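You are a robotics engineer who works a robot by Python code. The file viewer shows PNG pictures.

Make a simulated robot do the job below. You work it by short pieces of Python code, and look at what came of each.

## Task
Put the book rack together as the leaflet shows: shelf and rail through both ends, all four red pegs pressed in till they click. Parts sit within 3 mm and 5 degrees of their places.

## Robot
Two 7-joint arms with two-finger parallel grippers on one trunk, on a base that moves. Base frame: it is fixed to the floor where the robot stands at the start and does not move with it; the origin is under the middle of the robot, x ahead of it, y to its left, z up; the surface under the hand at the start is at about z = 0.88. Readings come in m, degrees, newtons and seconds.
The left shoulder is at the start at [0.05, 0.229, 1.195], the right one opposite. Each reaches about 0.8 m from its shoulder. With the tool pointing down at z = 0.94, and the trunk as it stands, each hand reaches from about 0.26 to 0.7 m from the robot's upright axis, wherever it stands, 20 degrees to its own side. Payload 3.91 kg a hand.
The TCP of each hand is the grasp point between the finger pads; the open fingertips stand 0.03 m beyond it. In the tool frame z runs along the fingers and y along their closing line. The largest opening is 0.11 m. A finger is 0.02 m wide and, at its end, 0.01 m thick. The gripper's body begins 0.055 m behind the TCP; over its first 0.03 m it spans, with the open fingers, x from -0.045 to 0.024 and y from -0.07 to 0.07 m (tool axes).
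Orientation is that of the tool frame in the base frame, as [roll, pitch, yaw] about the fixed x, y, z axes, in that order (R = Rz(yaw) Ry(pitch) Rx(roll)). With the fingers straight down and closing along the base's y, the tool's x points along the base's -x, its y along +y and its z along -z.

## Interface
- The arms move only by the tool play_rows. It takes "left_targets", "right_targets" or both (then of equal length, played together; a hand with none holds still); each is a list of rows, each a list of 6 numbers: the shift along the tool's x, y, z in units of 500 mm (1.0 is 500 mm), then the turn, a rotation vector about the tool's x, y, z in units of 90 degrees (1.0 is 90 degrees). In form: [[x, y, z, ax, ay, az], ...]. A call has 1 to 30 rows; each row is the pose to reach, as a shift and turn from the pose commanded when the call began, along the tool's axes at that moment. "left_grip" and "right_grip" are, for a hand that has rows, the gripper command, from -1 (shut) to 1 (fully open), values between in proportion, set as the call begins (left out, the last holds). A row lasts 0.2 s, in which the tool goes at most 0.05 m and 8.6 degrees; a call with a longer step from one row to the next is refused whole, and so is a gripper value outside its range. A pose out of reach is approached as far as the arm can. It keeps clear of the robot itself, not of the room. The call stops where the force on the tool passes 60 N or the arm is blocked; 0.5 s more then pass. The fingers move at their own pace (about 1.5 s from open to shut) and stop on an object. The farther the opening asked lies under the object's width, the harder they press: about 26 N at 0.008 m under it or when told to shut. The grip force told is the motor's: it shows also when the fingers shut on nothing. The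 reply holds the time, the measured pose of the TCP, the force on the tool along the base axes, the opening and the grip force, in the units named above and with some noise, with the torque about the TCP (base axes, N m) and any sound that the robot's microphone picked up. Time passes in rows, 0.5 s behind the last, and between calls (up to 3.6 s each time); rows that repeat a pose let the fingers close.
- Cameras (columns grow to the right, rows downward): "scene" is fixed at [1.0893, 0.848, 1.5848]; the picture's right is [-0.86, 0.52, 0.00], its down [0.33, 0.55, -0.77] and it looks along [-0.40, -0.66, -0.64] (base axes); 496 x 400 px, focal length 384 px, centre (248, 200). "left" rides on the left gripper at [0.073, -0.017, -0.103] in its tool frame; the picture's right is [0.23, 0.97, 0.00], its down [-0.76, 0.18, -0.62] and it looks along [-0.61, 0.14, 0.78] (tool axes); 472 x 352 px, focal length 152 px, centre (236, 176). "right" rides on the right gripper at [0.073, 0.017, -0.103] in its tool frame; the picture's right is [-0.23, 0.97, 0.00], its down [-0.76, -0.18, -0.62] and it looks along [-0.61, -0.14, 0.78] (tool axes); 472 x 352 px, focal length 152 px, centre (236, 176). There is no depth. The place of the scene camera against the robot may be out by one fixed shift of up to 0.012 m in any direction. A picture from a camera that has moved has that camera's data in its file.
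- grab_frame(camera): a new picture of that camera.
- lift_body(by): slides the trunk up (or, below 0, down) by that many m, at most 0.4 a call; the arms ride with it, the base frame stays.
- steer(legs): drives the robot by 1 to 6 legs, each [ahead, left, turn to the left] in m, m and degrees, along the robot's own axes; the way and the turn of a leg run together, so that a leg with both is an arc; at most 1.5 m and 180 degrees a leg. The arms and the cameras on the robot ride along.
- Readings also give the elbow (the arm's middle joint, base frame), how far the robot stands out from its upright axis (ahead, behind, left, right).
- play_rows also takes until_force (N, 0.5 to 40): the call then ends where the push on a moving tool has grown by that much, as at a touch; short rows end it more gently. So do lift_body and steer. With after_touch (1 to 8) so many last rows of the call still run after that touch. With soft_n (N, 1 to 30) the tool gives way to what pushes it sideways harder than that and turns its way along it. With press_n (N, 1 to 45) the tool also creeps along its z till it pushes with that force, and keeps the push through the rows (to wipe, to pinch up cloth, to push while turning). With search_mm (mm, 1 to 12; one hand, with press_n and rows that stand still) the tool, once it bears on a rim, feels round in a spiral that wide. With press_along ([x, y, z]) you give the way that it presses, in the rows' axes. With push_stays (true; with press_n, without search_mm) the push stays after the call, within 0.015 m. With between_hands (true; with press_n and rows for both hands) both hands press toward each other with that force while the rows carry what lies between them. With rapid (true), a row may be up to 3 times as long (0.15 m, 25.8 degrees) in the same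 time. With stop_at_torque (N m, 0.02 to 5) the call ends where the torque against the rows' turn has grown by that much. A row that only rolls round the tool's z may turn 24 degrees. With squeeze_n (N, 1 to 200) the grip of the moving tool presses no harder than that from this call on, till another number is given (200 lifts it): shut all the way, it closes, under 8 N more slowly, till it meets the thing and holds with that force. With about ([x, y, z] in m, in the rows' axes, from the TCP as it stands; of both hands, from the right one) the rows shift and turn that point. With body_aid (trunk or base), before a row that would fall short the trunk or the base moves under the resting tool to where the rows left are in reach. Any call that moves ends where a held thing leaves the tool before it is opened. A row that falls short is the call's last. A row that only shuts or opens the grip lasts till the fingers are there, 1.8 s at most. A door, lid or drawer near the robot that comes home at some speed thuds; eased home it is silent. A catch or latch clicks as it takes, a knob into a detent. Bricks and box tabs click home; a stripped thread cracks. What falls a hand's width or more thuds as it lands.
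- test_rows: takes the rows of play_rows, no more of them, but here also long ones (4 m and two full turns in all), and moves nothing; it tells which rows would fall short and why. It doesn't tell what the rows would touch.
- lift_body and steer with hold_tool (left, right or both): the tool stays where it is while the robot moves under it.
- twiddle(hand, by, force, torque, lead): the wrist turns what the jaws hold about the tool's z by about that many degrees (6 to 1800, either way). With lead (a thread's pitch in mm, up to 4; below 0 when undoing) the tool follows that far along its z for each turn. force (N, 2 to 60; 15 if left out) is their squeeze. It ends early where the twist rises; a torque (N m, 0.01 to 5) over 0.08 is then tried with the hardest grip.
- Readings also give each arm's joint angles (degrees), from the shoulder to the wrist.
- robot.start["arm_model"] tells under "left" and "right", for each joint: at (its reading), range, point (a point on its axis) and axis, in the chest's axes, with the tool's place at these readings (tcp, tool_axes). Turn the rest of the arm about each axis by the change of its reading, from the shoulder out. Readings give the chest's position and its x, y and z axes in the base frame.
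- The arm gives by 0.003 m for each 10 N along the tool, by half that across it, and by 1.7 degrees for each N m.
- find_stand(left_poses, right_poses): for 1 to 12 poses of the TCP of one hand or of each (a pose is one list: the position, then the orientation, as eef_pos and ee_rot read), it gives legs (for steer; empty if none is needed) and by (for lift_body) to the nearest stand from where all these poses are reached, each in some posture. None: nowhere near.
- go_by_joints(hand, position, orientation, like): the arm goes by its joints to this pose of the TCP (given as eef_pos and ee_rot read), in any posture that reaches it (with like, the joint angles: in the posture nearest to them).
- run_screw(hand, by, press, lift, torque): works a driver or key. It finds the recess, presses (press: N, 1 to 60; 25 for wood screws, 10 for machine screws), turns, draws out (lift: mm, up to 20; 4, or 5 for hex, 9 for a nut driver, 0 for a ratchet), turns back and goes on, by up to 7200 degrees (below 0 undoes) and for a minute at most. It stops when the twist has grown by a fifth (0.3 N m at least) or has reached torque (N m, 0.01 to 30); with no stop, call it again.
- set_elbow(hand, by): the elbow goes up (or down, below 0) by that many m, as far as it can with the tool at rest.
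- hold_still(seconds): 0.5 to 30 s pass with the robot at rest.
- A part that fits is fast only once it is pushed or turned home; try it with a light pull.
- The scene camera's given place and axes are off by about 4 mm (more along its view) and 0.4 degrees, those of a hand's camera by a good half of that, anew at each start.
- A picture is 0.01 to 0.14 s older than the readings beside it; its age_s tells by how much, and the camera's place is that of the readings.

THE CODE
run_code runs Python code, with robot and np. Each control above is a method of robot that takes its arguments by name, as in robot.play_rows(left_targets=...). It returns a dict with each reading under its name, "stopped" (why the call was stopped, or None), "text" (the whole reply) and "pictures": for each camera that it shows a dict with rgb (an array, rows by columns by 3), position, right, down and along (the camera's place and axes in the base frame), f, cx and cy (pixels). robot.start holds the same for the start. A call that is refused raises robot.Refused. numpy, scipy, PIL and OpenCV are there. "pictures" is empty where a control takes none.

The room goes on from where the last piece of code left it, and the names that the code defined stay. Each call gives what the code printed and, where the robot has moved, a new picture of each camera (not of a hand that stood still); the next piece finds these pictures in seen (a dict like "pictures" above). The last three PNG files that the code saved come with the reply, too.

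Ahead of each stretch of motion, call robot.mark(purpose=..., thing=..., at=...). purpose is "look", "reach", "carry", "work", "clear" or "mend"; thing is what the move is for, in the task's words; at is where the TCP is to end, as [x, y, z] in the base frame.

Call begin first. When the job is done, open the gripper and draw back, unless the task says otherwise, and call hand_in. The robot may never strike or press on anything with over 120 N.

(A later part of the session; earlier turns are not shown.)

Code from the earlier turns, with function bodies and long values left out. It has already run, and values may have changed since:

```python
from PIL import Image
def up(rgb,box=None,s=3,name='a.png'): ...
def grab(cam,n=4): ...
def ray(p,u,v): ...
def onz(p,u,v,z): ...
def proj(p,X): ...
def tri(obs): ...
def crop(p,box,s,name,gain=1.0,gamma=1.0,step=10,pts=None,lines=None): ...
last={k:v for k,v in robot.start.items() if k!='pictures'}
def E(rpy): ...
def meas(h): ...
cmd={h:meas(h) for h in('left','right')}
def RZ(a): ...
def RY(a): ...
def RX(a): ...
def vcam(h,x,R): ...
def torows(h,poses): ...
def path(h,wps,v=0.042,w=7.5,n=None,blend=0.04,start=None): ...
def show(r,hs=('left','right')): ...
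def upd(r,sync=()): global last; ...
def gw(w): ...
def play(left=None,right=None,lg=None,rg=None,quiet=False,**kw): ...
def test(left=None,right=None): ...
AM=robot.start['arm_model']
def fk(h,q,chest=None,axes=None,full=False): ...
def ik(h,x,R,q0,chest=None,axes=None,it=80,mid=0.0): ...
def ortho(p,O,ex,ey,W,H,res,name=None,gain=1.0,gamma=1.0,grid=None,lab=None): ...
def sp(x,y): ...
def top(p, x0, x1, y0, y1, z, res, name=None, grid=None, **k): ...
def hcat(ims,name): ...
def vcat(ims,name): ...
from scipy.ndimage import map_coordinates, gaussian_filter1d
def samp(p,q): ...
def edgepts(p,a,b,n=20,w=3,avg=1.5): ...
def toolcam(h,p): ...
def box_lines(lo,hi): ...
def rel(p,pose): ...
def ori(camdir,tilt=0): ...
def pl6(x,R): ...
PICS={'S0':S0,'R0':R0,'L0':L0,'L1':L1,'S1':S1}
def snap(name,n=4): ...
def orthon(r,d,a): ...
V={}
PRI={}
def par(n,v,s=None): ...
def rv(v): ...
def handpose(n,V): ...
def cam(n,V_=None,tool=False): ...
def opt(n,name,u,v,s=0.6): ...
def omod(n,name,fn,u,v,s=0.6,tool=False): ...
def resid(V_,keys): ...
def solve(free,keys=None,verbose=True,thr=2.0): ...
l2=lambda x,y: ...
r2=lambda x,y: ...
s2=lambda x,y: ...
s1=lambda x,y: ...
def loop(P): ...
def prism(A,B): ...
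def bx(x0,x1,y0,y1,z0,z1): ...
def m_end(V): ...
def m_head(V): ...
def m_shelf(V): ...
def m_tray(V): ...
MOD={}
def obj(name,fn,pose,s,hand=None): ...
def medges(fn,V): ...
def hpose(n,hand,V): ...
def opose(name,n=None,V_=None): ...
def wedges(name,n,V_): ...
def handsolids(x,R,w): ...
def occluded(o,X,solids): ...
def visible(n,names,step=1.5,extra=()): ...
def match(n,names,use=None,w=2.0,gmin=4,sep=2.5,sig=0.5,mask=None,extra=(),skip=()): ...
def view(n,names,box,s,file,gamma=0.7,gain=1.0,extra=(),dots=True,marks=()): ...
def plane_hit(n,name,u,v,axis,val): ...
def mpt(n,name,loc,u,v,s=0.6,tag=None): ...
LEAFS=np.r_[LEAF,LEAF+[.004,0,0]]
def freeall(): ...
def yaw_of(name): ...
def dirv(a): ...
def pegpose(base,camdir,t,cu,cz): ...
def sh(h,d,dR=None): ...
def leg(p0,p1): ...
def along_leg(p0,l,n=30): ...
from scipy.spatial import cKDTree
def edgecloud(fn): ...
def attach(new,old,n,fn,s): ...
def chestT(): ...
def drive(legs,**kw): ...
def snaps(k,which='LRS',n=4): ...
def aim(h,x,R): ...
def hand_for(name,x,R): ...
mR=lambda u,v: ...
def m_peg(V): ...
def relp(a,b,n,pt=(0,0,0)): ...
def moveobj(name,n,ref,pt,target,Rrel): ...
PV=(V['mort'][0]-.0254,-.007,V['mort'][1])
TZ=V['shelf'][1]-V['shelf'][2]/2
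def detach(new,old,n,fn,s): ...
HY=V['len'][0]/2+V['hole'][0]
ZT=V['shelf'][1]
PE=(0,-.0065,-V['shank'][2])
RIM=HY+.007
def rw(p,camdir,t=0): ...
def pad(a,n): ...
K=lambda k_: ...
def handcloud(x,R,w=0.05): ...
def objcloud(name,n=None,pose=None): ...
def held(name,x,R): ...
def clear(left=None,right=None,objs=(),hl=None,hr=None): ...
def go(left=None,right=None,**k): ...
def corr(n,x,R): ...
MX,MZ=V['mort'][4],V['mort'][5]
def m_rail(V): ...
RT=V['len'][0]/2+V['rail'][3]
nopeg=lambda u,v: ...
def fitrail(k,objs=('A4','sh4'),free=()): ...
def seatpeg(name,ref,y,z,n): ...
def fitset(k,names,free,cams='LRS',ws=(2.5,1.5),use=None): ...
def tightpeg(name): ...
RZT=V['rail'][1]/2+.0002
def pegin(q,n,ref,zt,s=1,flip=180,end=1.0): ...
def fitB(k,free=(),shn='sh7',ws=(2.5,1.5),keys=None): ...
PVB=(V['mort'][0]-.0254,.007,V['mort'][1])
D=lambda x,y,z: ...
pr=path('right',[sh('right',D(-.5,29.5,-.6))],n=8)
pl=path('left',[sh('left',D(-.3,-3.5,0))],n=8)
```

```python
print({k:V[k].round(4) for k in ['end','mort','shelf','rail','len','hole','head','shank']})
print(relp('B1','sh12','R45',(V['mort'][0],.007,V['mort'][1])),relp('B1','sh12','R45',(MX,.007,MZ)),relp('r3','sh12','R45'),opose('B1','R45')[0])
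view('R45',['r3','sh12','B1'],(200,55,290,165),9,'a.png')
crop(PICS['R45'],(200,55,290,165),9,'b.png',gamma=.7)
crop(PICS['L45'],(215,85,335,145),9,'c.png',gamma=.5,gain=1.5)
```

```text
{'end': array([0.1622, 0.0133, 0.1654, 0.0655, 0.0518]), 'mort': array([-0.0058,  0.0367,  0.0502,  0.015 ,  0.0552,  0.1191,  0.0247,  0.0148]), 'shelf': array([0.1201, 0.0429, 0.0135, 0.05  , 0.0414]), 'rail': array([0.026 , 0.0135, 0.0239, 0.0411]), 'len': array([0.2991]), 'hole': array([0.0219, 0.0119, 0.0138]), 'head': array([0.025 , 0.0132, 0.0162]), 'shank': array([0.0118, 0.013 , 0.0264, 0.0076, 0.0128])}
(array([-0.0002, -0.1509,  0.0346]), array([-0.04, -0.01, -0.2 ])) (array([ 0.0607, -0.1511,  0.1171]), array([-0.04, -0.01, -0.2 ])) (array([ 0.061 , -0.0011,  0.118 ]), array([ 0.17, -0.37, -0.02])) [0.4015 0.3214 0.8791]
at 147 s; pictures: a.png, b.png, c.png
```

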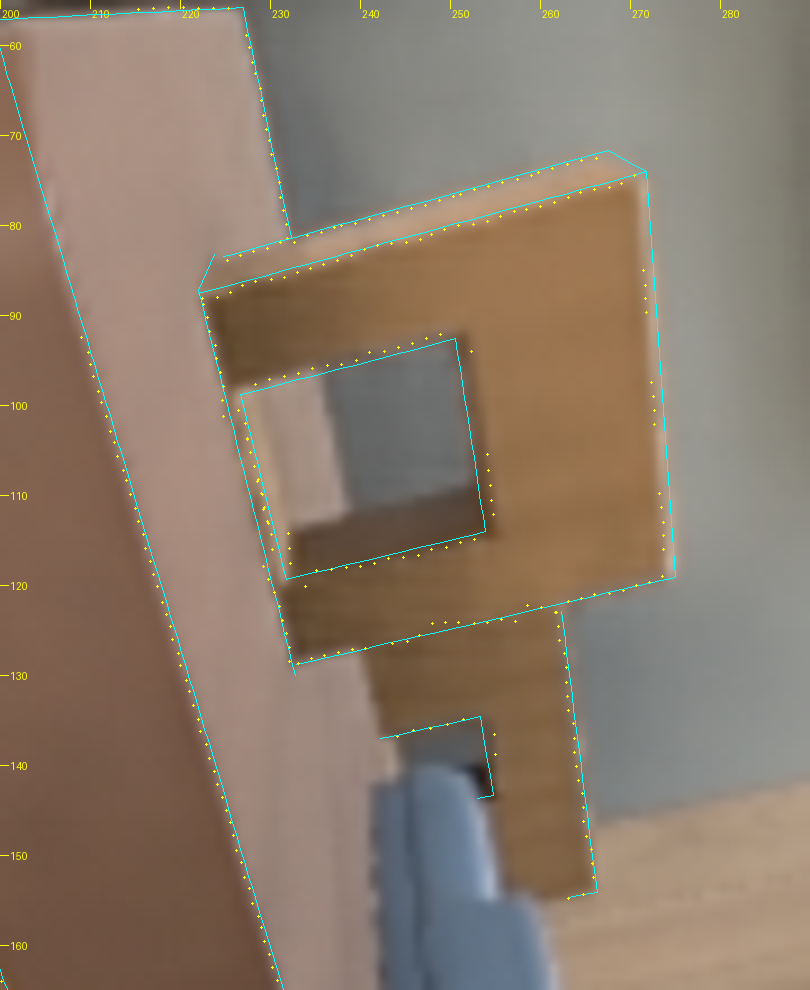

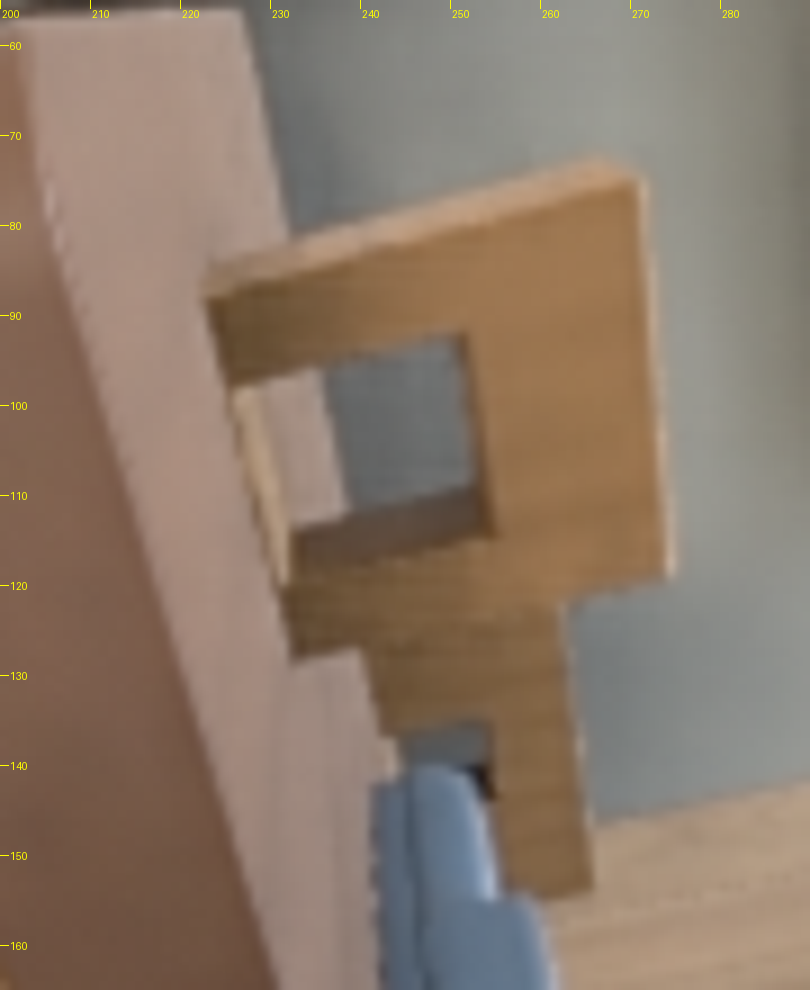

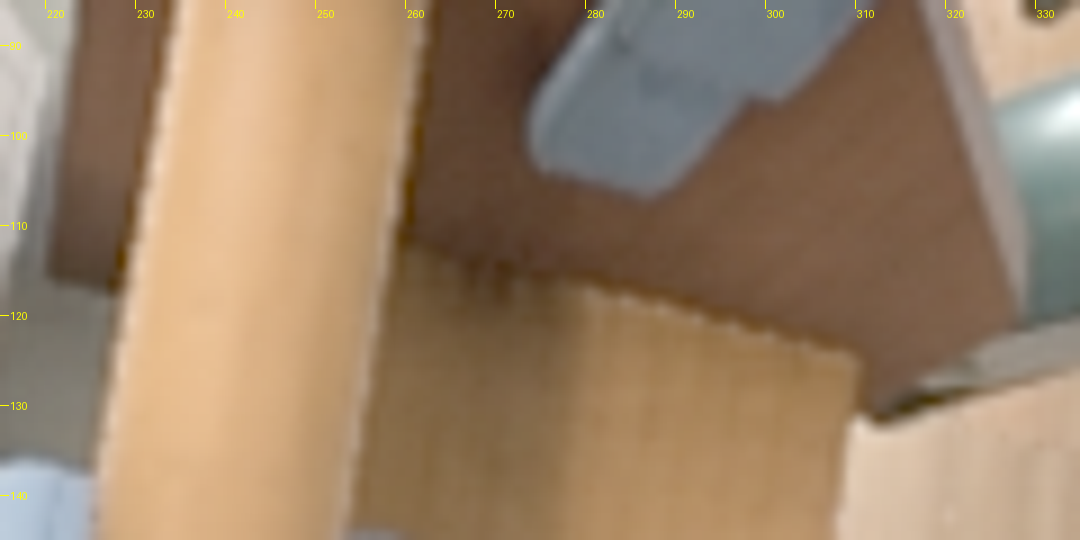

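```python
sx,sR=opose('sh12')
hs_=sx+sR@[0,-HY,ZT];hr_=sx+sR@[.061,-HY,.118+RZT];print(hs_,hr_)
P3=V['op3'][:3];P4=V['op4'][:3]
poses={'pick3':pegpose(P3,271,32,.003,.0085),'ins9':pegpose(hs_+[0,0,.027],265.7,41,.003,.0085),'ins':pegpose(hs_,265.7,32,.003,.0085),'pick4':pegpose(P4,271,0,.0045,.003),'r9':pegpose(hr_+[0,0,.027],265.7,9,.0045,.003),'r':pegpose(hr_,265.7,0,.0045,.003)}
rng=np.random.default_rng(0)
def best(h,x,R,ch,ax,q0):
    rg=np.array(AM[h]['range']);q,e=ik(h,x,R,q0,ch,ax,it=120,mid=8)
    return q.round(),round(e,4),np.minimum(q-rg[:,0],rg[:,1]-q).min().round()
for h,bases in(('left',[(.039,.242,-3.4),(.03,.12,-3.4),(.025,.05,-3.4),(.02,-.02,-3.4),(.03,.15,-25)]),('right',[(.039,.242,-3.4),(.039,.242,-20),(.04,.35,-3.4)])):
    for b in bases:
        print(h,b);ch=[b[0]+.002,b[1]+.002,1.194];ax=RZ(b[2]).as_matrix().T
        for k,(x,R) in poses.items():
            q0=list(last[h+'_joint angles'])
            if h=='right':q0[6]=160
            print('  ',k,*best(h,x,R,ch,ax,q0))
```

```text
[0.395  0.3083 0.9241] [0.4559 0.3037 1.006 ]
left (0.039, 0.242, -3.4)
   pick3 [  85.  -19. -106.   18.  -96.  107.  -29.] 0.2731 4.0
   ins9 [ 107.   -2. -118.  100.  -74.  100.    3.] 0.0 15.0
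   ins [ 103.    4. -117.  105.  -80.   94.    4.] 0.0 21.0
   pick4 [ 83. -22. -93.   3. -92.  84. -40.] 0.1547 1.0
   r9 [ 110.   23. -102.  104.  -75.   91.  -13.] 0.0 24.0
   r [103.  30. -98. 108. -80.  85. -14.] 0.0 30.0
left (0.03, 0.12, -3.4)
   pick3 [  81.  -22. -100.    7. -109.  106.  -45.] 0.1544 1.0
   ins9 [ 110.   19. -124.  118.  -84.   99.    0.] 0.0 16.0
   ins [ 104.   28. -120.  120.  -91.   96.   -1.] 0.0 19.0
   pick4 [ 86. -16. -96.  37. -88.  84. -33.] 0.0 7.0
   r9 [ 107.   45. -100.  113.  -81.   96.  -25.] 0.0 19.0
   r [ 98.  52. -93. 114. -84.  91. -28.] 0.0 24.0
left (0.025, 0.05, -3.4)
   pick3 [  87.  -15. -108.   37.  -95.  104.  -35.] 0.0 8.0
   ins9 [ 109.   35. -125.  124.  -94.  102.   -6.] 0.0 13.0
   ins [ 100.   44. -117.  125. -101.  101.  -10.] 0.0 14.0
   pick4 [ 88.  -0. -98.  57. -87.  82. -29.] 0.0 23.0
   r9 [104.  57. -96. 114. -86. 100. -35.] 0.0 15.0
   r [ 94.  62. -88. 114. -86.  94. -39.] 0.0 21.0
left (0.02, -0.02, -3.4)
   pick3 [  92.   -1. -112.   56.  -92.  101.  -30.] 0.0 14.0
   ins9 [ 103.   52. -119.  127. -107.  109.  -18.] 0.0 6.0
   ins [  91.   60. -107.  127. -112.  106.  -24.] 0.0 9.0
   pick4 [ 89.  12. -99.  68. -88.  81. -30.] 0.0 34.0
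   r9 [ 99.  67. -90. 111. -90. 103. -47.] 0.0 12.0
   r [ 89.  71. -82. 110. -88.  96. -52.] 0.0 19.0
left (0.03, 0.15, -25)
   pick3 [  90.    3. -111.   51.  -86.  105.  -17.] 0.0 10.0
   ins9 [ 105.   44. -122.  132.  -84.  106.   17.] 0.0 9.0
   ins [  96.   53. -114.  135.  -94.  105.   14.] 0.0 9.0
   pick4 [ 89.  17. -99.  69. -88.  81. -12.] 0.0 34.0
   r9 [ 96.  73. -84. 130. -83. 107. -12.] 0.0 8.0
   r [ 79.  80. -70. 132. -86.  98. -18.] 0.0 12.0
right (0.039, 0.242, -3.4)
   pick3 [ 77.  44. -85.  78. -69.  70. 113.] 0.0 45.0
   ins9 [  48.   22.  -59.  118. -115.   76.  170.] 0.0 2.0
   ins [  49.   17.  -62.  115. -119.   84.  171.] 0.0018 1.0
   pick4 [ 87.  39. -95.  81. -91.  83. 128.] 0.0 32.0
   r9 [ 118.    4. -112.   91.  -59.   64.  167.] 0.0 5.0
   r [ 114.   -2. -112.   85.  -62.   72.  169.] 0.0 3.0
right (0.039, 0.242, -20)
   pick3 [ 81.  14. -88.  52. -66.  76. 102.] 0.0 37.0
   ins9 [ 117.   -5. -128.  104.  -12.   13.  115.] 0.0 18.0
   ins [ 75.   5. -89. 100. -98.  61. 168.] 0.0 4.0
   pick4 [ 88.  10. -98.  57. -87.  82. 116.] 0.0 33.0
   r9 [ 112.  -15. -103.   73.  -60.   71.  156.] 0.0 8.0
   r [ 108.  -21. -103.   67.  -66.   79.  158.] 0.0 2.0
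right (0.04, 0.35, -3.4)
   pick3 [ 76.  51. -82.  69. -65.  78.  98.] 0.0 37.0
   ins9 [ 61.  49. -71. 125. -95.  58. 161.] 0.0 11.0
   ins [  58.   42.  -69.  124. -103.   70.  165.] 0.0 7.0
   pick4 [ 84.  49. -91.  76. -92.  84. 113.] 0.0 31.0
   r9 [ 113.   25. -106.  104.  -69.   71.  165.] 0.0 7.0
   r [ 113.   18. -110.  101.  -71.   74.  167.] 0.0 5.0
at 147 s; pictures: none, as the robot has not moved
```

```python
def nullscan(h,x,R,q0,ch=None,ax=None,n=14,step=6):
    rg=np.array(AM[h]['range']);out=[]
    q,e=ik(h,x,R,q0,ch,ax,it=200)
    for sg in(-1,1):
        qq=q.copy();prev=None;L=[]
        for i in range(n):
            p,Rm,pts,axs=fk(h,qq,ch,ax,True)
            J=np.array([np.r_[np.cross(axs[j],p-pts[j]),axs[j]] for j in range(7)]).T
            v=np.linalg.svd(J)[2][-1]
            v=v*sg*np.sign(v[0]) if prev is None else v*np.sign(v@prev)
            prev=v;qq,e=ik(h,x,R,qq+step*v*2,ch,ax,it=30)
            if e>3e-4:break
            L.append((qq.round(),fk(h,qq,ch,ax,True)[2][3].round(2),np.minimum(qq-rg[:,0],rg[:,1]-qq).min().round()))
        out=L[::-1] if sg<0 else out+L
    return out
print(AM['right']['range'])
for t in(0,15,25,32,45,55):
  for nm,b in(('rail',hr_),('shelf',hs_)):
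    if nm=='shelf' and t<25: continue
    x,R=pegpose(b,265.7,t,.003,.0085)
    o=nullscan('right',x,R,[113,-6,-113,93,-60,60,165])
    j=int(np.argmax([a[2] for a in o])) if o else None
    print(nm,t,len(o),o[j] if o else None)
    # continuous following from the present pose
    q=last['right_joint angles']
    for p in path('right',[pegpose(P3,271,t,.003,.0085),(x,R)]): q,e=ik('right',*p,q)
    print('     follow',q.round(),round(e,4))
```

```text
[[-66.0, 170.0], [-23.0, 147.0], [-147.0, 147.0], [2.0, 144.0], [-164.0, 164.0], [-115.0, 115.0], [-172.0, 172.0]]
rail 0 7 (array([ 127.,   -9., -126.,   85.,  -43.,   61.,  159.]), array([0.33, 0.06, 1.37]), np.float64(13.0))
     follow [ 123.   -6. -121.   85.  -49.   64.  163.] 0.0
rail 15 9 (array([ 129.,   -0., -129.,   95.,  -38.,   43.,  154.]), array([0.33, 0.02, 1.38]), np.float64(18.0))
     follow [ 123.    4. -121.   95.  -51.   49.  162.] 0.0
rail 25 11 (array([ 126.,    7., -128.,  101.,  -41.,   34.,  152.]), array([ 0.33, -0.02,  1.37]), np.float64(19.0))
     follow [ 121.   10. -122.  101.  -51.   38.  159.] 0.0
shelf 25 24 (array([ 126.,   -3., -138.,  112.,  -48.,   13.,  164.]), array([0.34, 0.03, 1.36]), np.float64(8.0))
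     follow [ 124.   -1. -136.  112.  -57.   15.  171.] 0.0001
rail 32 13 (array([ 123.,   12., -127.,  104.,  -42.,   29.,  150.]), array([ 0.34, -0.05,  1.35]), np.float64(20.0))
     follow [ 120.   14. -123.  104.  -50.   31.  155.] 0.0
shelf 32 28 (array([ 124.,    1., -139.,  115.,  -52.,    6.,  163.]), array([0.34, 0.  , 1.35]), np.float64(8.0))
     follow [ 123.    2. -138.  115.  -60.    7.  170.] 0.0
rail 45 27 (array([ 112.,   24., -120.,  108.,  -51.,   22.,  148.]), array([ 0.35, -0.11,  1.29]), np.float64(24.0))
     follow [ 115.   22. -124.  108.  -44.   20.  142.] 0.0
shelf 45 14 (array([  22.,    7.,  -37.,  117., -129.,   91.,  150.]), array([ 0.21, -0.02,  0.91]), np.float64(22.0))
     follow [ 115.   12. -138.  117.  -47.   -4.  146.] 0.0
rail 55 28 (array([ 103.,   30., -115.,  110.,  -49.,   18.,  138.]), array([ 0.34, -0.14,  1.25]), np.float64(32.0))
     follow [ 107.   28. -120.  110.  -36.   15.  127.] 0.0
shelf 55 14 (array([  14.,    6.,  -31.,  118., -125.,   85.,  141.]), array([ 0.17, -0.01,  0.9 ]), np.float64(26.0))
     follow [ 102.   24. -131.  118.  -38.   -3.  122.] 0.0
at 147 s; pictures: none, as the robot has not moved
```

```python
def evalseq(h,b,t1,t2,dz=0):
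    rg=np.array(AM[h]['range']);ch=np.array([b[0]+.002,b[1]+.002,1.194+dz]);ax=RZ(b[2]).as_matrix().T
    c0,R0=chestT();x0=RZ(b[2]).apply(R0.inv().apply(cmd[h][0]-c0))+ch;Rr=RZ(b[2])*R0.inv()*cmd[h][1]
    seq=[pegpose(P3,271,t1,.003,.0085),pegpose(hs_+[0,0,.027],265.7,t1+9,.003,.0085),pegpose(hs_,265.7,t1,.003,.0085),pegpose(P4,271,t2,.0045,.003),pegpose(hr_+[0,0,.027],265.7,t2+9,.0045,.003),pegpose(hr_,265.7,t2,.0045,.003)]
    q=last[h+'_joint angles'];st=(x0,Rr);out=[]
    for s in seq:
        for p in path(h,[s],start=st):q,e=ik(h,*p,q,ch,ax,it=25)
        st=s;m=np.minimum(q-rg[:,0],rg[:,1]-q);out.append(f'{m.min():3.0f}(j{m.argmin()+1}) q6={q[5]:4.0f}'+('!' if e>5e-4 else ' '))
    print(h,b,t1,t2,dz,' | '.join(out))
for y in(.242,.33,.40,.46):
    for hd in(-3.4,-15,-28):
        evalseq('right',(.04,y,hd),32,0)
for y in(.33,.40,.46): evalseq('right',(.04,y,-10),45,20)
for y in(.05,.0,-.04):
    for dz in(0,.06,-.08): evalseq('left',(.02,y,-3.4),32,0,dz)
```

```text
right (0.04, 0.242, -3.4) 32 0 0  27(j3) q6=  56  |  11(j3) q6=   2  |   8(j7) q6=   6  |   4(j3) q6=  56  |  14(j7) q6=  54  |  13(j7) q6=  60 
right (0.04, 0.242, -15) 32 0 0  33(j3) q6=  63  |  22(j3) q6=  14  |  18(j7) q6=  16  |  11(j3) q6=  62  |  10(j2) q6=  59  |   2(j2) q6=  65 
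right (0.04, 0.242, -28) 32 0 0  18(j2) q6=  76  |  17(j2) q6=  25  |  10(j2) q6=  27  |  13(j2) q6=  72  |   1(j2) q6=  71! |   1(j2) q6=  86!
right (0.04, 0.33, -3.4) 32 0 0  26(j3) q6=  64  |  11(j3) q6=  13  |   4(j3) q6=  11  |   4(j3) q6=  59  |  18(j7) q6=  53  |  15(j7) q6=  57 
right (0.04, 0.33, -15) 32 0 0  33(j3) q6=  71  |  22(j3) q6=  21  |  16(j3) q6=  20  |  12(j3) q6=  64  |  23(j2) q6=  57  |  15(j2) q6=  61 
right (0.04, 0.33, -28) 32 0 0   9(j4) q6=  88! |  31(j3) q6=  31  |  25(j2) q6=  30  |  18(j2) q6=  75  |  10(j2) q6=  63  |   2(j2) q6=  67 
right (0.04, 0.4, -3.4) 32 0 0  26(j3) q6=  72  |  13(j3) q6=  26  |   6(j3) q6=  23  |   6(j3) q6=  63  |  17(j3) q6=  56  |  15(j3) q6=  58 
right (0.04, 0.4, -15) 32 0 0  33(j3) q6=  80  |  23(j3) q6=  29  |  16(j3) q6=  27  |  14(j3) q6=  68  |  23(j3) q6=  58  |  20(j3) q6=  60 
right (0.04, 0.4, -28) 32 0 0  16(j4) q6=  87! |   1(j7) q6=  76! |   1(j7) q6=  71! |   1(j7) q6=  84! |   1(j7) q6=  96! |   1(j7) q6=  96!
right (0.04, 0.46, -3.4) 32 0 0  25(j3) q6=  80  |  15(j3) q6=  37  |  10(j3) q6=  35  |  10(j3) q6=  67  |  17(j3) q6=  61  |  15(j3) q6=  62 
right (0.04, 0.46, -15) 32 0 0   5(j4) q6=  95! |  24(j3) q6=  38  |  17(j3) q6=  35  |  17(j3) q6=  72  |  22(j3) q6=  61  |  19(j3) q6=  62 
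right (0.04, 0.46, -28) 32 0 0  16(j4) q6=  88! |  33(j3) q6=  45  |  27(j3) q6=  42  |   1(j4) q6=  83! |  28(j2) q6=  65  |  21(j2) q6=  66 
right (0.04, 0.33, -10) 45 20 0  37(j3) q6=  74  |  24(j3) q6=  15  |  14(j3) q6=  11  |  19(j3) q6=  67  |  23(j3) q6=  40  |  19(j3) q6=  42 
right (0.04, 0.4, -10) 45 20 0  30(j6) q6=  85  |  26(j4) q6=  27  |  17(j3) q6=  23  |  22(j3) q6=  75  |  23(j3) q6=  46  |  19(j3) q6=  46 
right (0.04, 0.46, -10) 45 20 0   1(j4) q6= 103! |   1(j1) q6=  47! |   1(j2) q6=  75! |   1(j2) q6=  80! |   1(j2) q6=  65! |   1(j2) q6= 114!
left (0.02, 0.05, -3.4) 32 0 0   3(j2) q6=  96  |   4(j3) q6=  83  |   3(j3) q6=  76  |  19(j2) q6=  72  |  18(j3) q6=  83  |  18(j3) q6=  76 
left (0.02, 0.05, -3.4) 32 0 0.06   1(j2) q6=  94! |   1(j3) q6=  80  |   1(j3) q6=  73  |  18(j2) q6=  69  |  17(j3) q6=  76  |  17(j3) q6=  69 
left (0.02, 0.05, -3.4) 32 0 -0.08   5(j2) q6= 102  |  10(j3) q6=  92  |   9(j3) q6=  86  |  20(j2) q6=  79  |  21(j6) q6=  94  |  25(j3) q6=  88 
left (0.02, 0.0, -3.4) 32 0 0  14(j2) q6=  92  |   1(j3) q6=  86  |   1(j3) q6=  80  |  29(j2) q6=  71  |  20(j3) q6=  87  |  20(j3) q6=  81 
left (0.02, 0.0, -3.4) 32 0 0.06  11(j2) q6=  88  |   1(j3) q6=  84  |   1(j3) q6=  77  |  27(j2) q6=  68  |  19(j3) q6=  81  |  19(j3) q6=  74 
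left (0.02, 0.0, -3.4) 32 0 -0.08  16(j2) q6=  98  |   5(j3) q6=  94  |   4(j3) q6=  88  |  29(j2) q6=  76  |  19(j6) q6=  96  |  22(j3) q6=  91 
left (0.02, -0.04, -3.4) 32 0 0  17(j3) q6=  90  |   1(j3) q6=  91  |   1(j3) q6=  85  |  32(j3) q6=  71  |  22(j3) q6=  91  |  22(j3) q6=  85 
left (0.02, -0.04, -3.4) 32 0 0.06  14(j3) q6=  86  |   1(j3) q6=  87  |   1(j3) q6=  80  |  32(j3) q6=  68  |  21(j3) q6=  84  |  21(j3) q6=  77 
left (0.02, -0.04, -3.4) 32 0 -0.08  19(j6) q6=  96  |   1(j3) q6=  95  |   1(j3) q6=  91  |  30(j3) q6=  75  |  17(j6) q6=  98  |  21(j3) q6=  93
at 147 s; pictures: none, as the robot has not moved
```

```python
detach('r4','r3','L45',m_rail,[.001,.003,.001,.01,.01,.01])
tg=sh('right',sR@np.array([0,.002,0.0004]))
robot.mark(purpose='work',thing='right end',at=[float(a) for a in tg[0]])
pr=[cmd['right']]*2+path('right',[tg],n=3)
r=play(left=[cmd['left']]*5,right=pr,lg=0.05)
snaps(46)
obj('sh13',m_shelf,V['osh12'].copy(),[.001,.003,.0005,.003,.003,.01])
for w in(2.5,1.5):
    N=['r4','sh13','B1','tray']
    match('L46',N,use=N[:3],w=w,gmin=2.5,sep=1.8,extra=[LEAFS],skip=[('B1',12)])
    match('R46',N,w=w,gmin=2.5,sep=1.8,extra=[LEAFS],skip=[('B1',12)],mask=mR)
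    match('S46',N,use=N[:3],w=min(w,1.5),gmin=3,sep=2,extra=[LEAFS],skip=[('B1',12)],mask=lambda u,v:u<372)
    solve(['dL46','dR46','osh13','or4'],K(46))
print(V['osh13'],V['or4'],V['dR46'],V['dL46'])
print(relp('B1','sh13','R46',(V['mort'][0],.007,V['mort'][1])),relp('r4','sh13','R46'))
view('R46',['r4','sh13','B1'],(200,55,290,165),9,'a.png')
crop(PICS['R46'],(200,55,290,165),9,'b.png',gamma=.7)
crop(PICS['L46'],(215,85,335,145),9,'c.png',gamma=.5,gain=1.5)
```

```text
t 148.7 stopped None
  left [0.4652, 0.4322, 1.0197] [179.7, -45.0, -94.2] F [-1.2, 0.3, -0.1] M [0.0, 0.02, 0.0] w 0.0496 g 0.1 q [100.4, 69.8, -109.8, 109.0, -47.5, 56.6, -69.4] el [0.2448, 0.7479, 1.2138]
  right [0.4043, 0.3237, 0.9973] [180.0, -0.2, -4.3] F [2.0, -2.7, 2.4] M [-0.13, -0.11, -0.05] w 0.0136 g 26.3 q [113.0, -6.5, -113.6, 92.6, -66.0, 64.8, 89.9] el [0.366, 0.0507, 1.3065]
   left joints allow a turn about the tool's z of : [100.0, -250.0]
   right joints allow a turn about the tool's z of : [100.0, -260.0]
   stops so far : 1
rms 0.86 867
  big ('L46', 'B1', 2) [-1.8 -0.9  0.8  0.7  0.7  0.7  0.6]
  big ('L46', 'B1', 8) [-2.3 -0.7 -0.2  0.3  0.7 -2. ]
  big ('L46', 'B1', 22) [-0.2 -0.7 -1.3 -1.9]
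  big ('R46', 'r4', 14) [-3.  -3.3]
  big ('R46', 'r4', 19) [-2.6 -2.2  1.6  1.8  1.6  2.   0.8  0.9  0.6  1.1  1.5  1.7 -1.6 -1.1 -0.1]
  big ('R46', 'r4', 21) [-1.8 -1.2]
  big ('R46', 'r4', 22) [-3.4 -0.5]
  big ('R46', 'sh13', 3) [ 0.3  1.6  0.5 -1.8 -2.7]
  big ('R46', 'sh13', 40) [0.3 0.7 1.2]
  big ('R46', 'B1', 3) [-2.3 -0.1  0.1  1.9  0.7  1.7]
rms 0.51 891
  big ('L46', 'sh13', 11) [ 0.7 -1. ]
  big ('L46', 'B1', 13) [ 1.7  1.1  0.1 -0.3]
  big ('L46', 'B1', 22) [-0.6 -1.1]
  big ('R46', 'r4', 21) [-1.2 -0.7]
[ 0.4074  0.4811  0.8816 -0.0039  0.0008 -0.076 ] [ 0.4677  0.4757  0.9994  0.0169 -0.0116 -0.0656] [ 0.0009  0.0004 -0.0006 -0.0004 -0.0045  0.0007] [ 0.0008 -0.0008  0.0005  0.0056  0.002   0.0007]
(array([-0.0006, -0.1504,  0.0344]), array([ 0.  , -0.36,  0.02])) (array([ 0.0604, -0.0013,  0.1178]), array([ 1.21, -0.68,  0.59]))
at 149 s; pictures: scene, left, a.png, b.png, c.png
```

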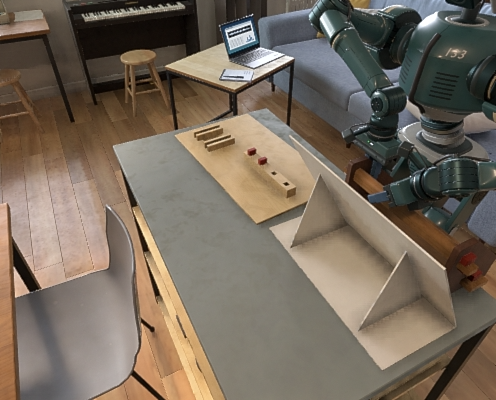

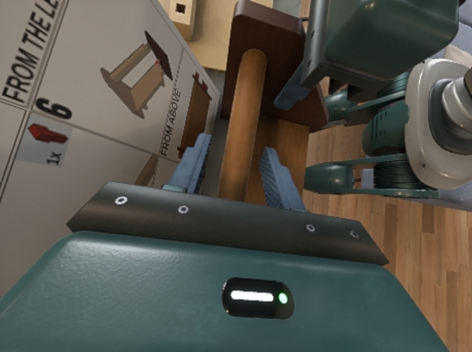

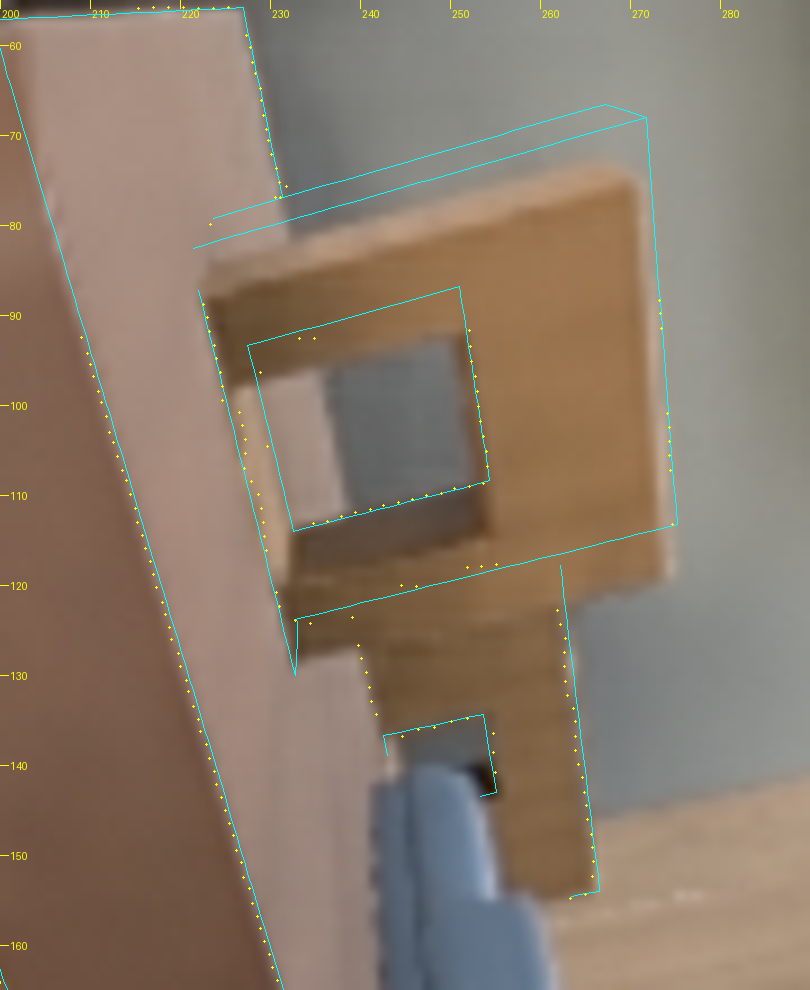

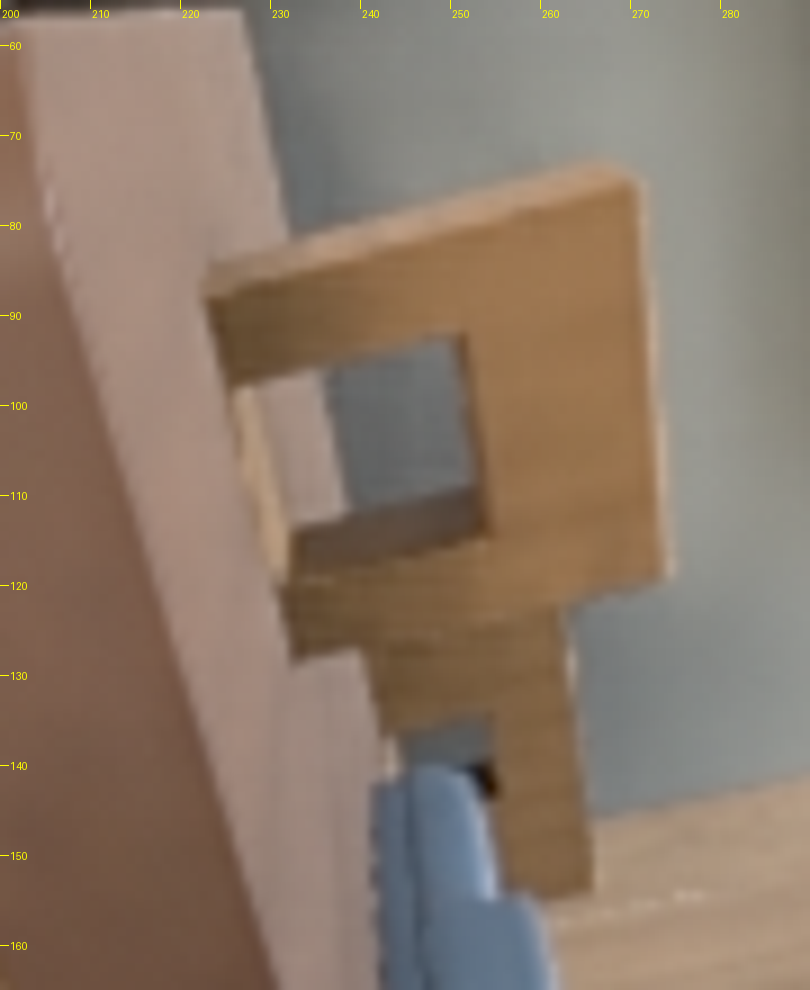

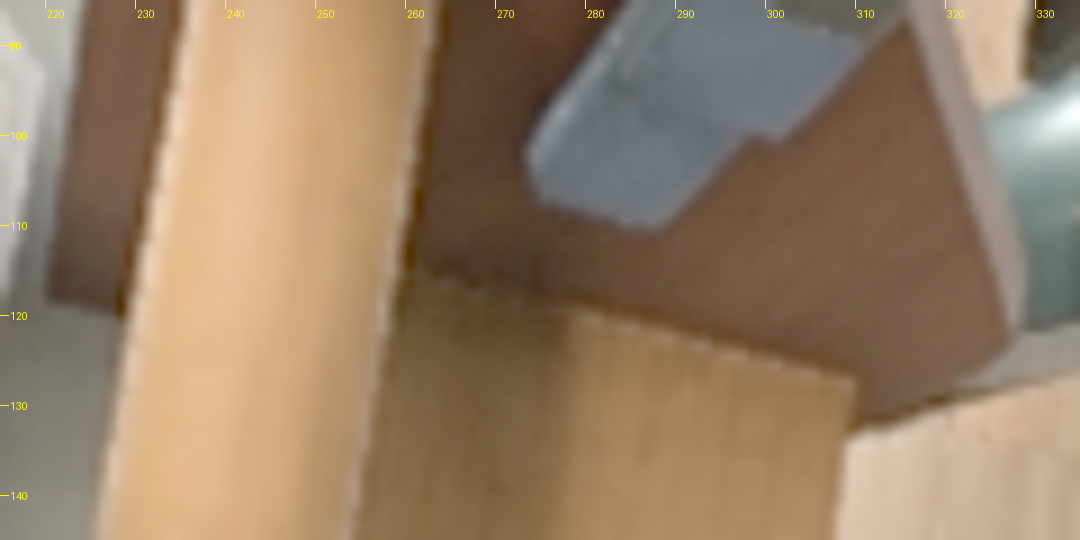

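```python
def edge_uv(n,a,b,w=2.5,N=8):
    p=PICS[n];a=np.array(a,float);b=np.array(b,float);t=(b-a)/np.linalg.norm(b-a);nn=np.array([t[1],-t[0]]);s=np.arange(-w-2,w+2.01,.1)
    Q=a+np.linspace(0,1,N)[:,None]*(b-a)
    pr=samp(p,Q[:,None]+s[None,:,None]*nn).mean(0)
    g=np.linalg.norm(gaussian_filter1d(pr,5,axis=0,order=1),axis=1);g[np.abs(s)>w]=0
    return (a+b)/2+s[g.argmax()]*nn
for n in('R45','R46'):
    for nm,z,E_ in(('shelf',V['mort'][1]+.0068,dict(face=((240,128),(242,135)),rim=((254.2,136),(254.5,139.5)),rim2=((254.8,141),(255,143)),tip=((264.7,140),(266,152)))),
                   ('rail',MZ+.0065,dict(face=((223,90),(224.7,97)),face2=((231,121),(232.3,127)),rim=((252.3,95),(254.7,112)),tip=((272.2,85),(274.5,116))))):
        print(n,nm,{k:(edge_uv(n,*e,w=1.5).round(2)[0],plane_hit(n,'B1',*edge_uv(n,*e,w=1.5),2,z).round(4)[:2]) for k,e in E_.items()})
x,R=opose('B1','R46');print('cam in B',R.T@(cam('R46')['position']-x))
ims=[]
for n in('R45','R46'):
    crop(PICS[n],(232,120,272,160),16,'t.png',gamma=.7,gain=1.2);ims.append(Image.open('t.png').copy())
hcat(ims,'a.png')
crop(PICS['R46'],(150,130,220,200),12,'b.png',gamma=.6,gain=1.3)
crop(PICS['S46'],(335,150,496,300),7,'c.png',gamma=.6,gain=1.3)
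```

```text
R45 shelf {'face': (np.float64(241.0), array([ 0.0072, -0.0065])), 'rim': (np.float64(254.95), array([-0.0046, -0.0219])), 'rim2': (np.float64(254.9), array([-0.0104, -0.0209])), 'tip': (np.float64(265.05), array([-0.0189, -0.0329]))}
R45 rail {'face': (np.float64(223.75), array([ 0.0642, -0.0066])), 'face2': (np.float64(231.45), array([ 0.0465, -0.0067])), 'rim': (np.float64(253.9), array([ 0.0553, -0.0224])), 'tip': (np.float64(272.65), array([ 0.0544, -0.0332]))}
R46 shelf {'face': (np.float64(241.0), array([ 0.0072, -0.0065])), 'rim': (np.float64(254.95), array([-0.0046, -0.0219])), 'rim2': (np.float64(253.41), array([-0.0101, -0.0191])), 'tip': (np.float64(265.35), array([-0.019 , -0.0333]))}
R46 rail {'face': (np.float64(223.75), array([ 0.0642, -0.0066])), 'face2': (np.float64(231.45), array([ 0.0465, -0.0067])), 'rim': (np.float64(253.6), array([ 0.0553, -0.0222])), 'tip': (np.float64(272.35), array([ 0.0544, -0.0331]))}
cam in B [ 0.079  -0.0175  0.2215]
at 149 s; pictures: a.png, b.png, c.png
```

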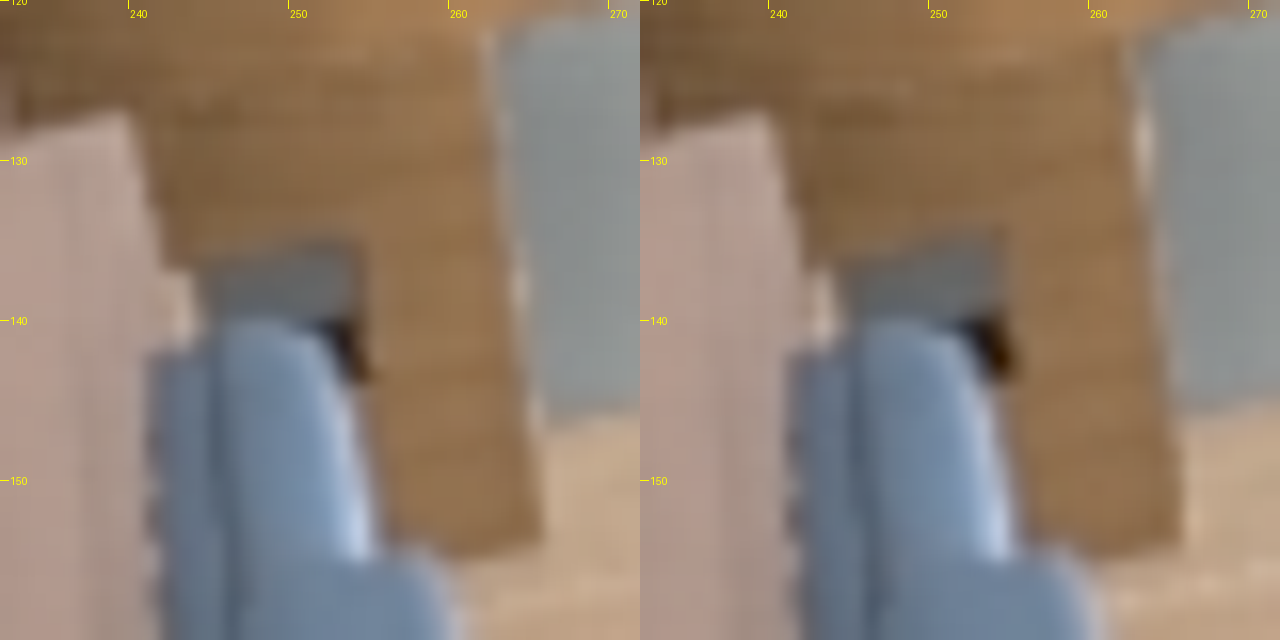

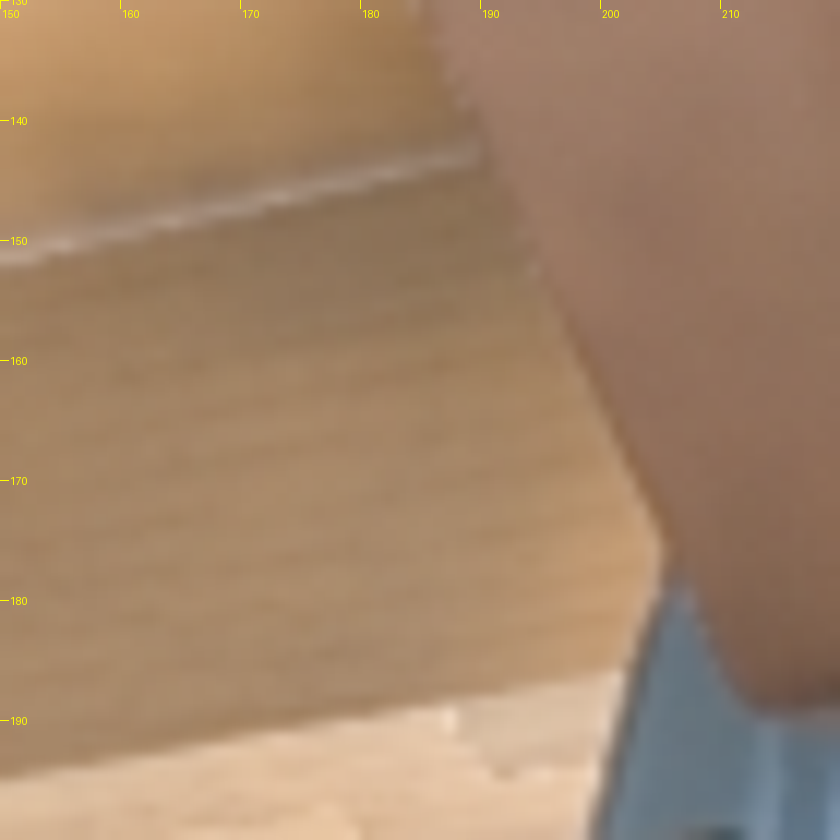

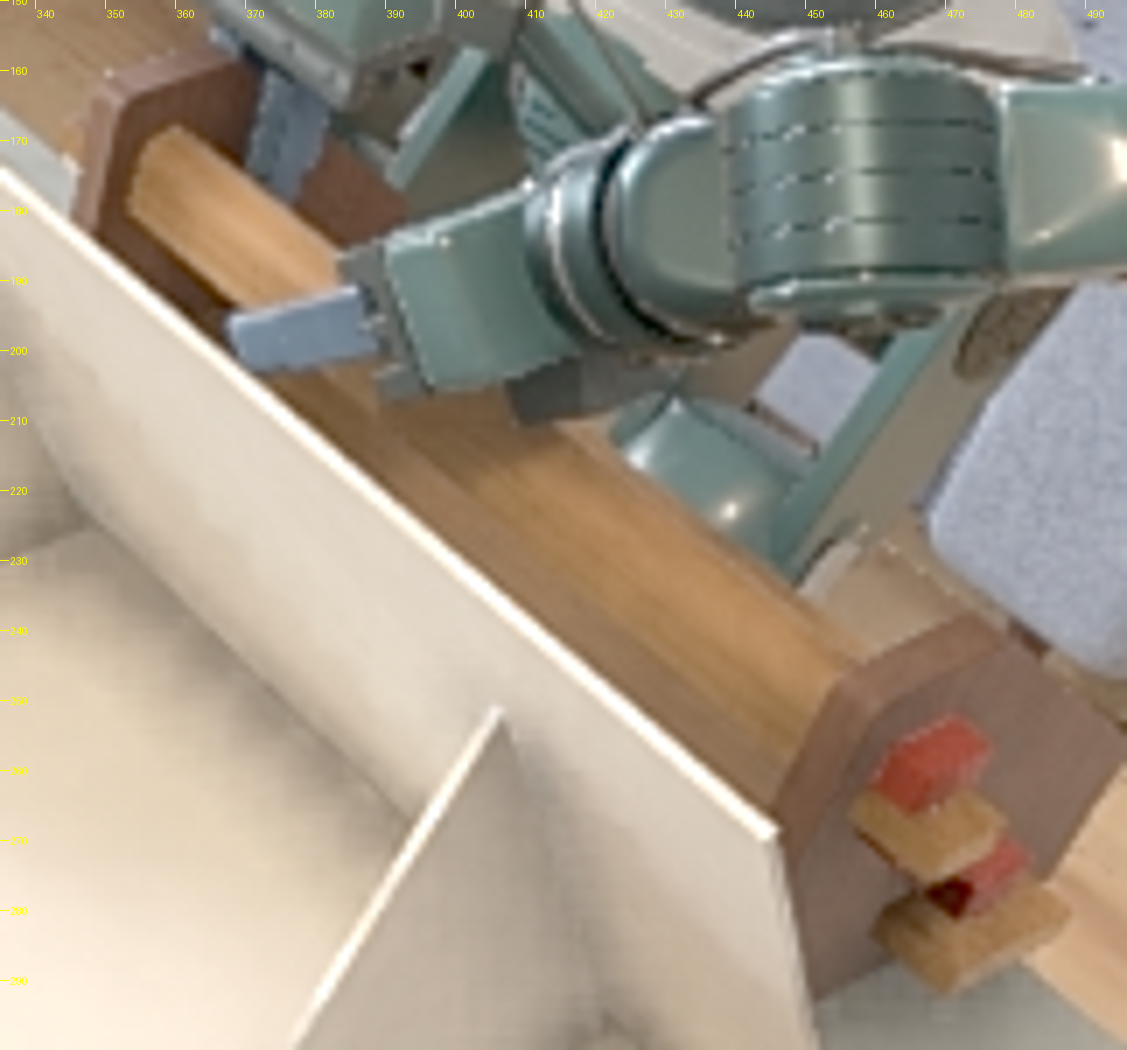

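```python
detach('B2','B1','R46',m_end,[.002,.002,.0005,.01,.003,.01])
bx2,bR2=opose('B2');sx,sR=opose('sh13')
V['or4']=np.r_[sx+sR@[.061,-.0005,.118],V['osh13'][3:]]
hs_=bx2+bR2@[V['mort'][0],-.0149,0];hs_[2]=.9235;hr_=bx2+bR2@[MX,-.0149,0];hr_[2]=1.0055;print(hs_,hr_)
for t in(32,36,40,45):
    print(t,end=' ');clear(right=[pegpose(hs_,265.7,t,.003,.008)],objs=['B2','r4'])
for b in((.04,.36,-12),(.04,.38,-13),(.04,.40,-12),(.04,.40,-15)):
    evalseq('right',b,36,0);evalseq('right',b,36,15)
T3=36
G3=pegpose(P3,271,T3,.003,.0085);H3=(G3[0]-G3[1].apply([0,0,.018])+[0,0,.012],G3[1])
x0,R0_=cmd['right']
pr=[cmd['right']]*3+path('right',[(x0+[0,0,.095],R0_),((.47,.17,1.10),ori(-50,15)),(H3[0]+[0,-.008,.04],H3[1]),H3])
xl,Rl=cmd['left']
pl=path('left',[(xl+[0,.01,.08],Rl),((.33,.53,1.17),ori(-80,-30))],n=12)
print(len(pr));test(left=pad(pl,len(pr)),right=pr)
w_=last['right_width'];last['right_width']=.05;clear(pl,pr,['B2','r4','A6','p3','p4']);last['right_width']=w_
```

```text
[0.3939 0.3093 0.9235] [0.4547 0.3047 1.0055]
32 {('left', 'B2'): (0.077, 0), ('left', 'r4'): (0.012, 0), ('left', 'leaflet'): (0.039, 0), ('right', 'B2'): (0.011, 0), ('right', 'r4'): (0.015, 0)}
36 {('left', 'B2'): (0.077, 0), ('left', 'r4'): (0.012, 0), ('left', 'leaflet'): (0.039, 0), ('right', 'B2'): (0.012, 0), ('right', 'r4'): (0.016, 0)}
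40 {('left', 'B2'): (0.077, 0), ('left', 'r4'): (0.012, 0), ('left', 'leaflet'): (0.039, 0), ('right', 'B2'): (0.012, 0), ('right', 'r4'): (0.019, 0)}
45 {('left', 'B2'): (0.077, 0), ('left', 'r4'): (0.012, 0), ('left', 'leaflet'): (0.039, 0), ('right', 'B2'): (0.012, 0), ('right', 'r4'): (0.022, 0)}
right (0.04, 0.36, -12) 36 0 0  33(j3) q6=  74  |  21(j3) q6=  21  |  13(j3) q6=  18  |   9(j3) q6=  64  |  22(j3) q6=  56  |  19(j3) q6=  58 
right (0.04, 0.36, -12) 36 15 0  33(j3) q6=  74  |  21(j3) q6=  21  |  13(j3) q6=  18  |  19(j3) q6=  69  |  24(j3) q6=  46  |  21(j3) q6=  48 
right (0.04, 0.38, -13) 36 0 0  34(j3) q6=  78  |  22(j3) q6=  25  |  15(j3) q6=  22  |  11(j3) q6=  65  |  22(j3) q6=  56  |  19(j3) q6=  59 
right (0.04, 0.38, -13) 36 15 0  34(j3) q6=  78  |  22(j3) q6=  25  |  15(j3) q6=  22  |  21(j3) q6=  72  |  24(j3) q6=  48  |  21(j3) q6=  49 
right (0.04, 0.4, -12) 36 0 0  33(j3) q6=  80  |  22(j3) q6=  27  |  14(j3) q6=  24  |  11(j3) q6=  66  |  21(j3) q6=  57  |  18(j3) q6=  59 
right (0.04, 0.4, -12) 36 15 0  33(j3) q6=  80  |  22(j3) q6=  27  |  14(j3) q6=  24  |  21(j3) q6=  73  |  24(j3) q6=  49  |  20(j3) q6=  50 
right (0.04, 0.4, -15) 36 0 0  32(j6) q6=  83  |  24(j3) q6=  29  |  17(j3) q6=  26  |  13(j3) q6=  68  |  23(j3) q6=  58  |  20(j3) q6=  60 
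right (0.04, 0.4, -15) 36 15 0  32(j6) q6=  83  |  24(j3) q6=  29  |  17(j3) q6=  26  |  23(j3) q6=  76  |  25(j3) q6=  50  |  22(j3) q6=  51 
21
every row is in reach
{('left', 'B2'): (0.078, 0), ('left', 'r4'): (0.012, 0), ('left', 'A6'): (0.068, 0), ('left', 'leaflet'): (0.043, 0), ('right', 'B2'): (0.008, 0), ('right', 'r4'): (0.027, 4), ('right', 'p3'): (0.022, 20), ('right', 'p4'): (0.035, 20), 'hands': (0.02, 2)}
at 149 s; pictures: scene
```

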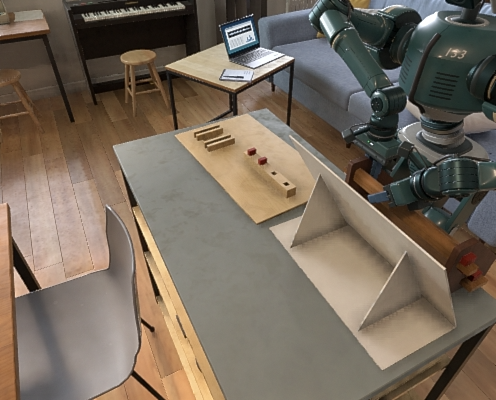

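```python
pr=[cmd['right']]*3+path('right',[(x0+[-.003,0,.11],R0_),((.47,.17,1.10),ori(-50,15)),(H3[0]+[0,-.008,.04],H3[1]),H3])
pl=path('left',[(xl+[0,.035,.08],Rl),((.33,.53,1.17),ori(-80,-30))],n=12)
T_=cKDTree(objcloud('B2'));print([round(T_.query(handcloud(*p,w=.05))[0].min(),3) for p in pr[:12]])
clear(pl,pr,['A6','r4'])
robot.mark(purpose='reach',thing='red peg',at=[float(a) for a in G3[0]])
r=go(left=pl,right=pr,rg=0.05)
snaps(47,'RS')
fitset(47,['p3','p4','tray'],['op3','op4'],cams='RS',ws=(3.5,2.5,1.5))
view('R47',['p3','p4','tray'],(150,40,330,230),5,'a.png')
```

```text
[np.float64(0.008), np.float64(0.008), np.float64(0.008), np.float64(0.016), np.float64(0.017), np.float64(0.021), np.float64(0.027), np.float64(0.027), np.float64(0.03), np.float64(0.042), np.float64(0.06), np.float64(0.082)]
{('left', 'A6'): (0.066, 0), ('left', 'r4'): (0.012, 0), ('left', 'leaflet'): (0.043, 0), ('right', 'r4'): (0.027, 0), 'hands': (0.031, 1)}
every row is in reach
t 154.2 stopped None
  left [0.3307, 0.5284, 1.1716] [180.0, -30.1, -80.4] F [0.0, 1.1, 0.0] M [-0.03, 0.03, 0.0] w 0.0496 g 0.0 q [122.1, 96.5, -87.0, 129.5, -50.5, 94.2, -33.4] el [0.1035, 0.7813, 1.1869]
  right [0.5613, 0.0206, 0.9763] [179.6, 36.0, -88.9] F [0.8, -0.4, -1.1] M [0.01, -0.01, -0.01] w 0.0496 g 0.0 q [98.9, 43.9, -116.9, 77.2, -40.9, 60.5, 99.6] el [0.3006, -0.2006, 1.2216]
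   left joints allow a turn about the tool's z of : [140.0, -200.0]
   right joints allow a turn about the tool's z of : [90.0, -280.0]
   stops so far : 1
rms 0.36 548
  dR47 [ 0.     -0.0001 -0.0013 -0.0015 -0.      0.    ]
  op3 [ 0.562   0.0533  0.9168  0.0003 -0.0003  0.0389]
  op4 [ 0.563  -0.006   0.9173 -0.0017  0.      0.0247]
at 154 s; pictures: scene, right, left, a.png
```

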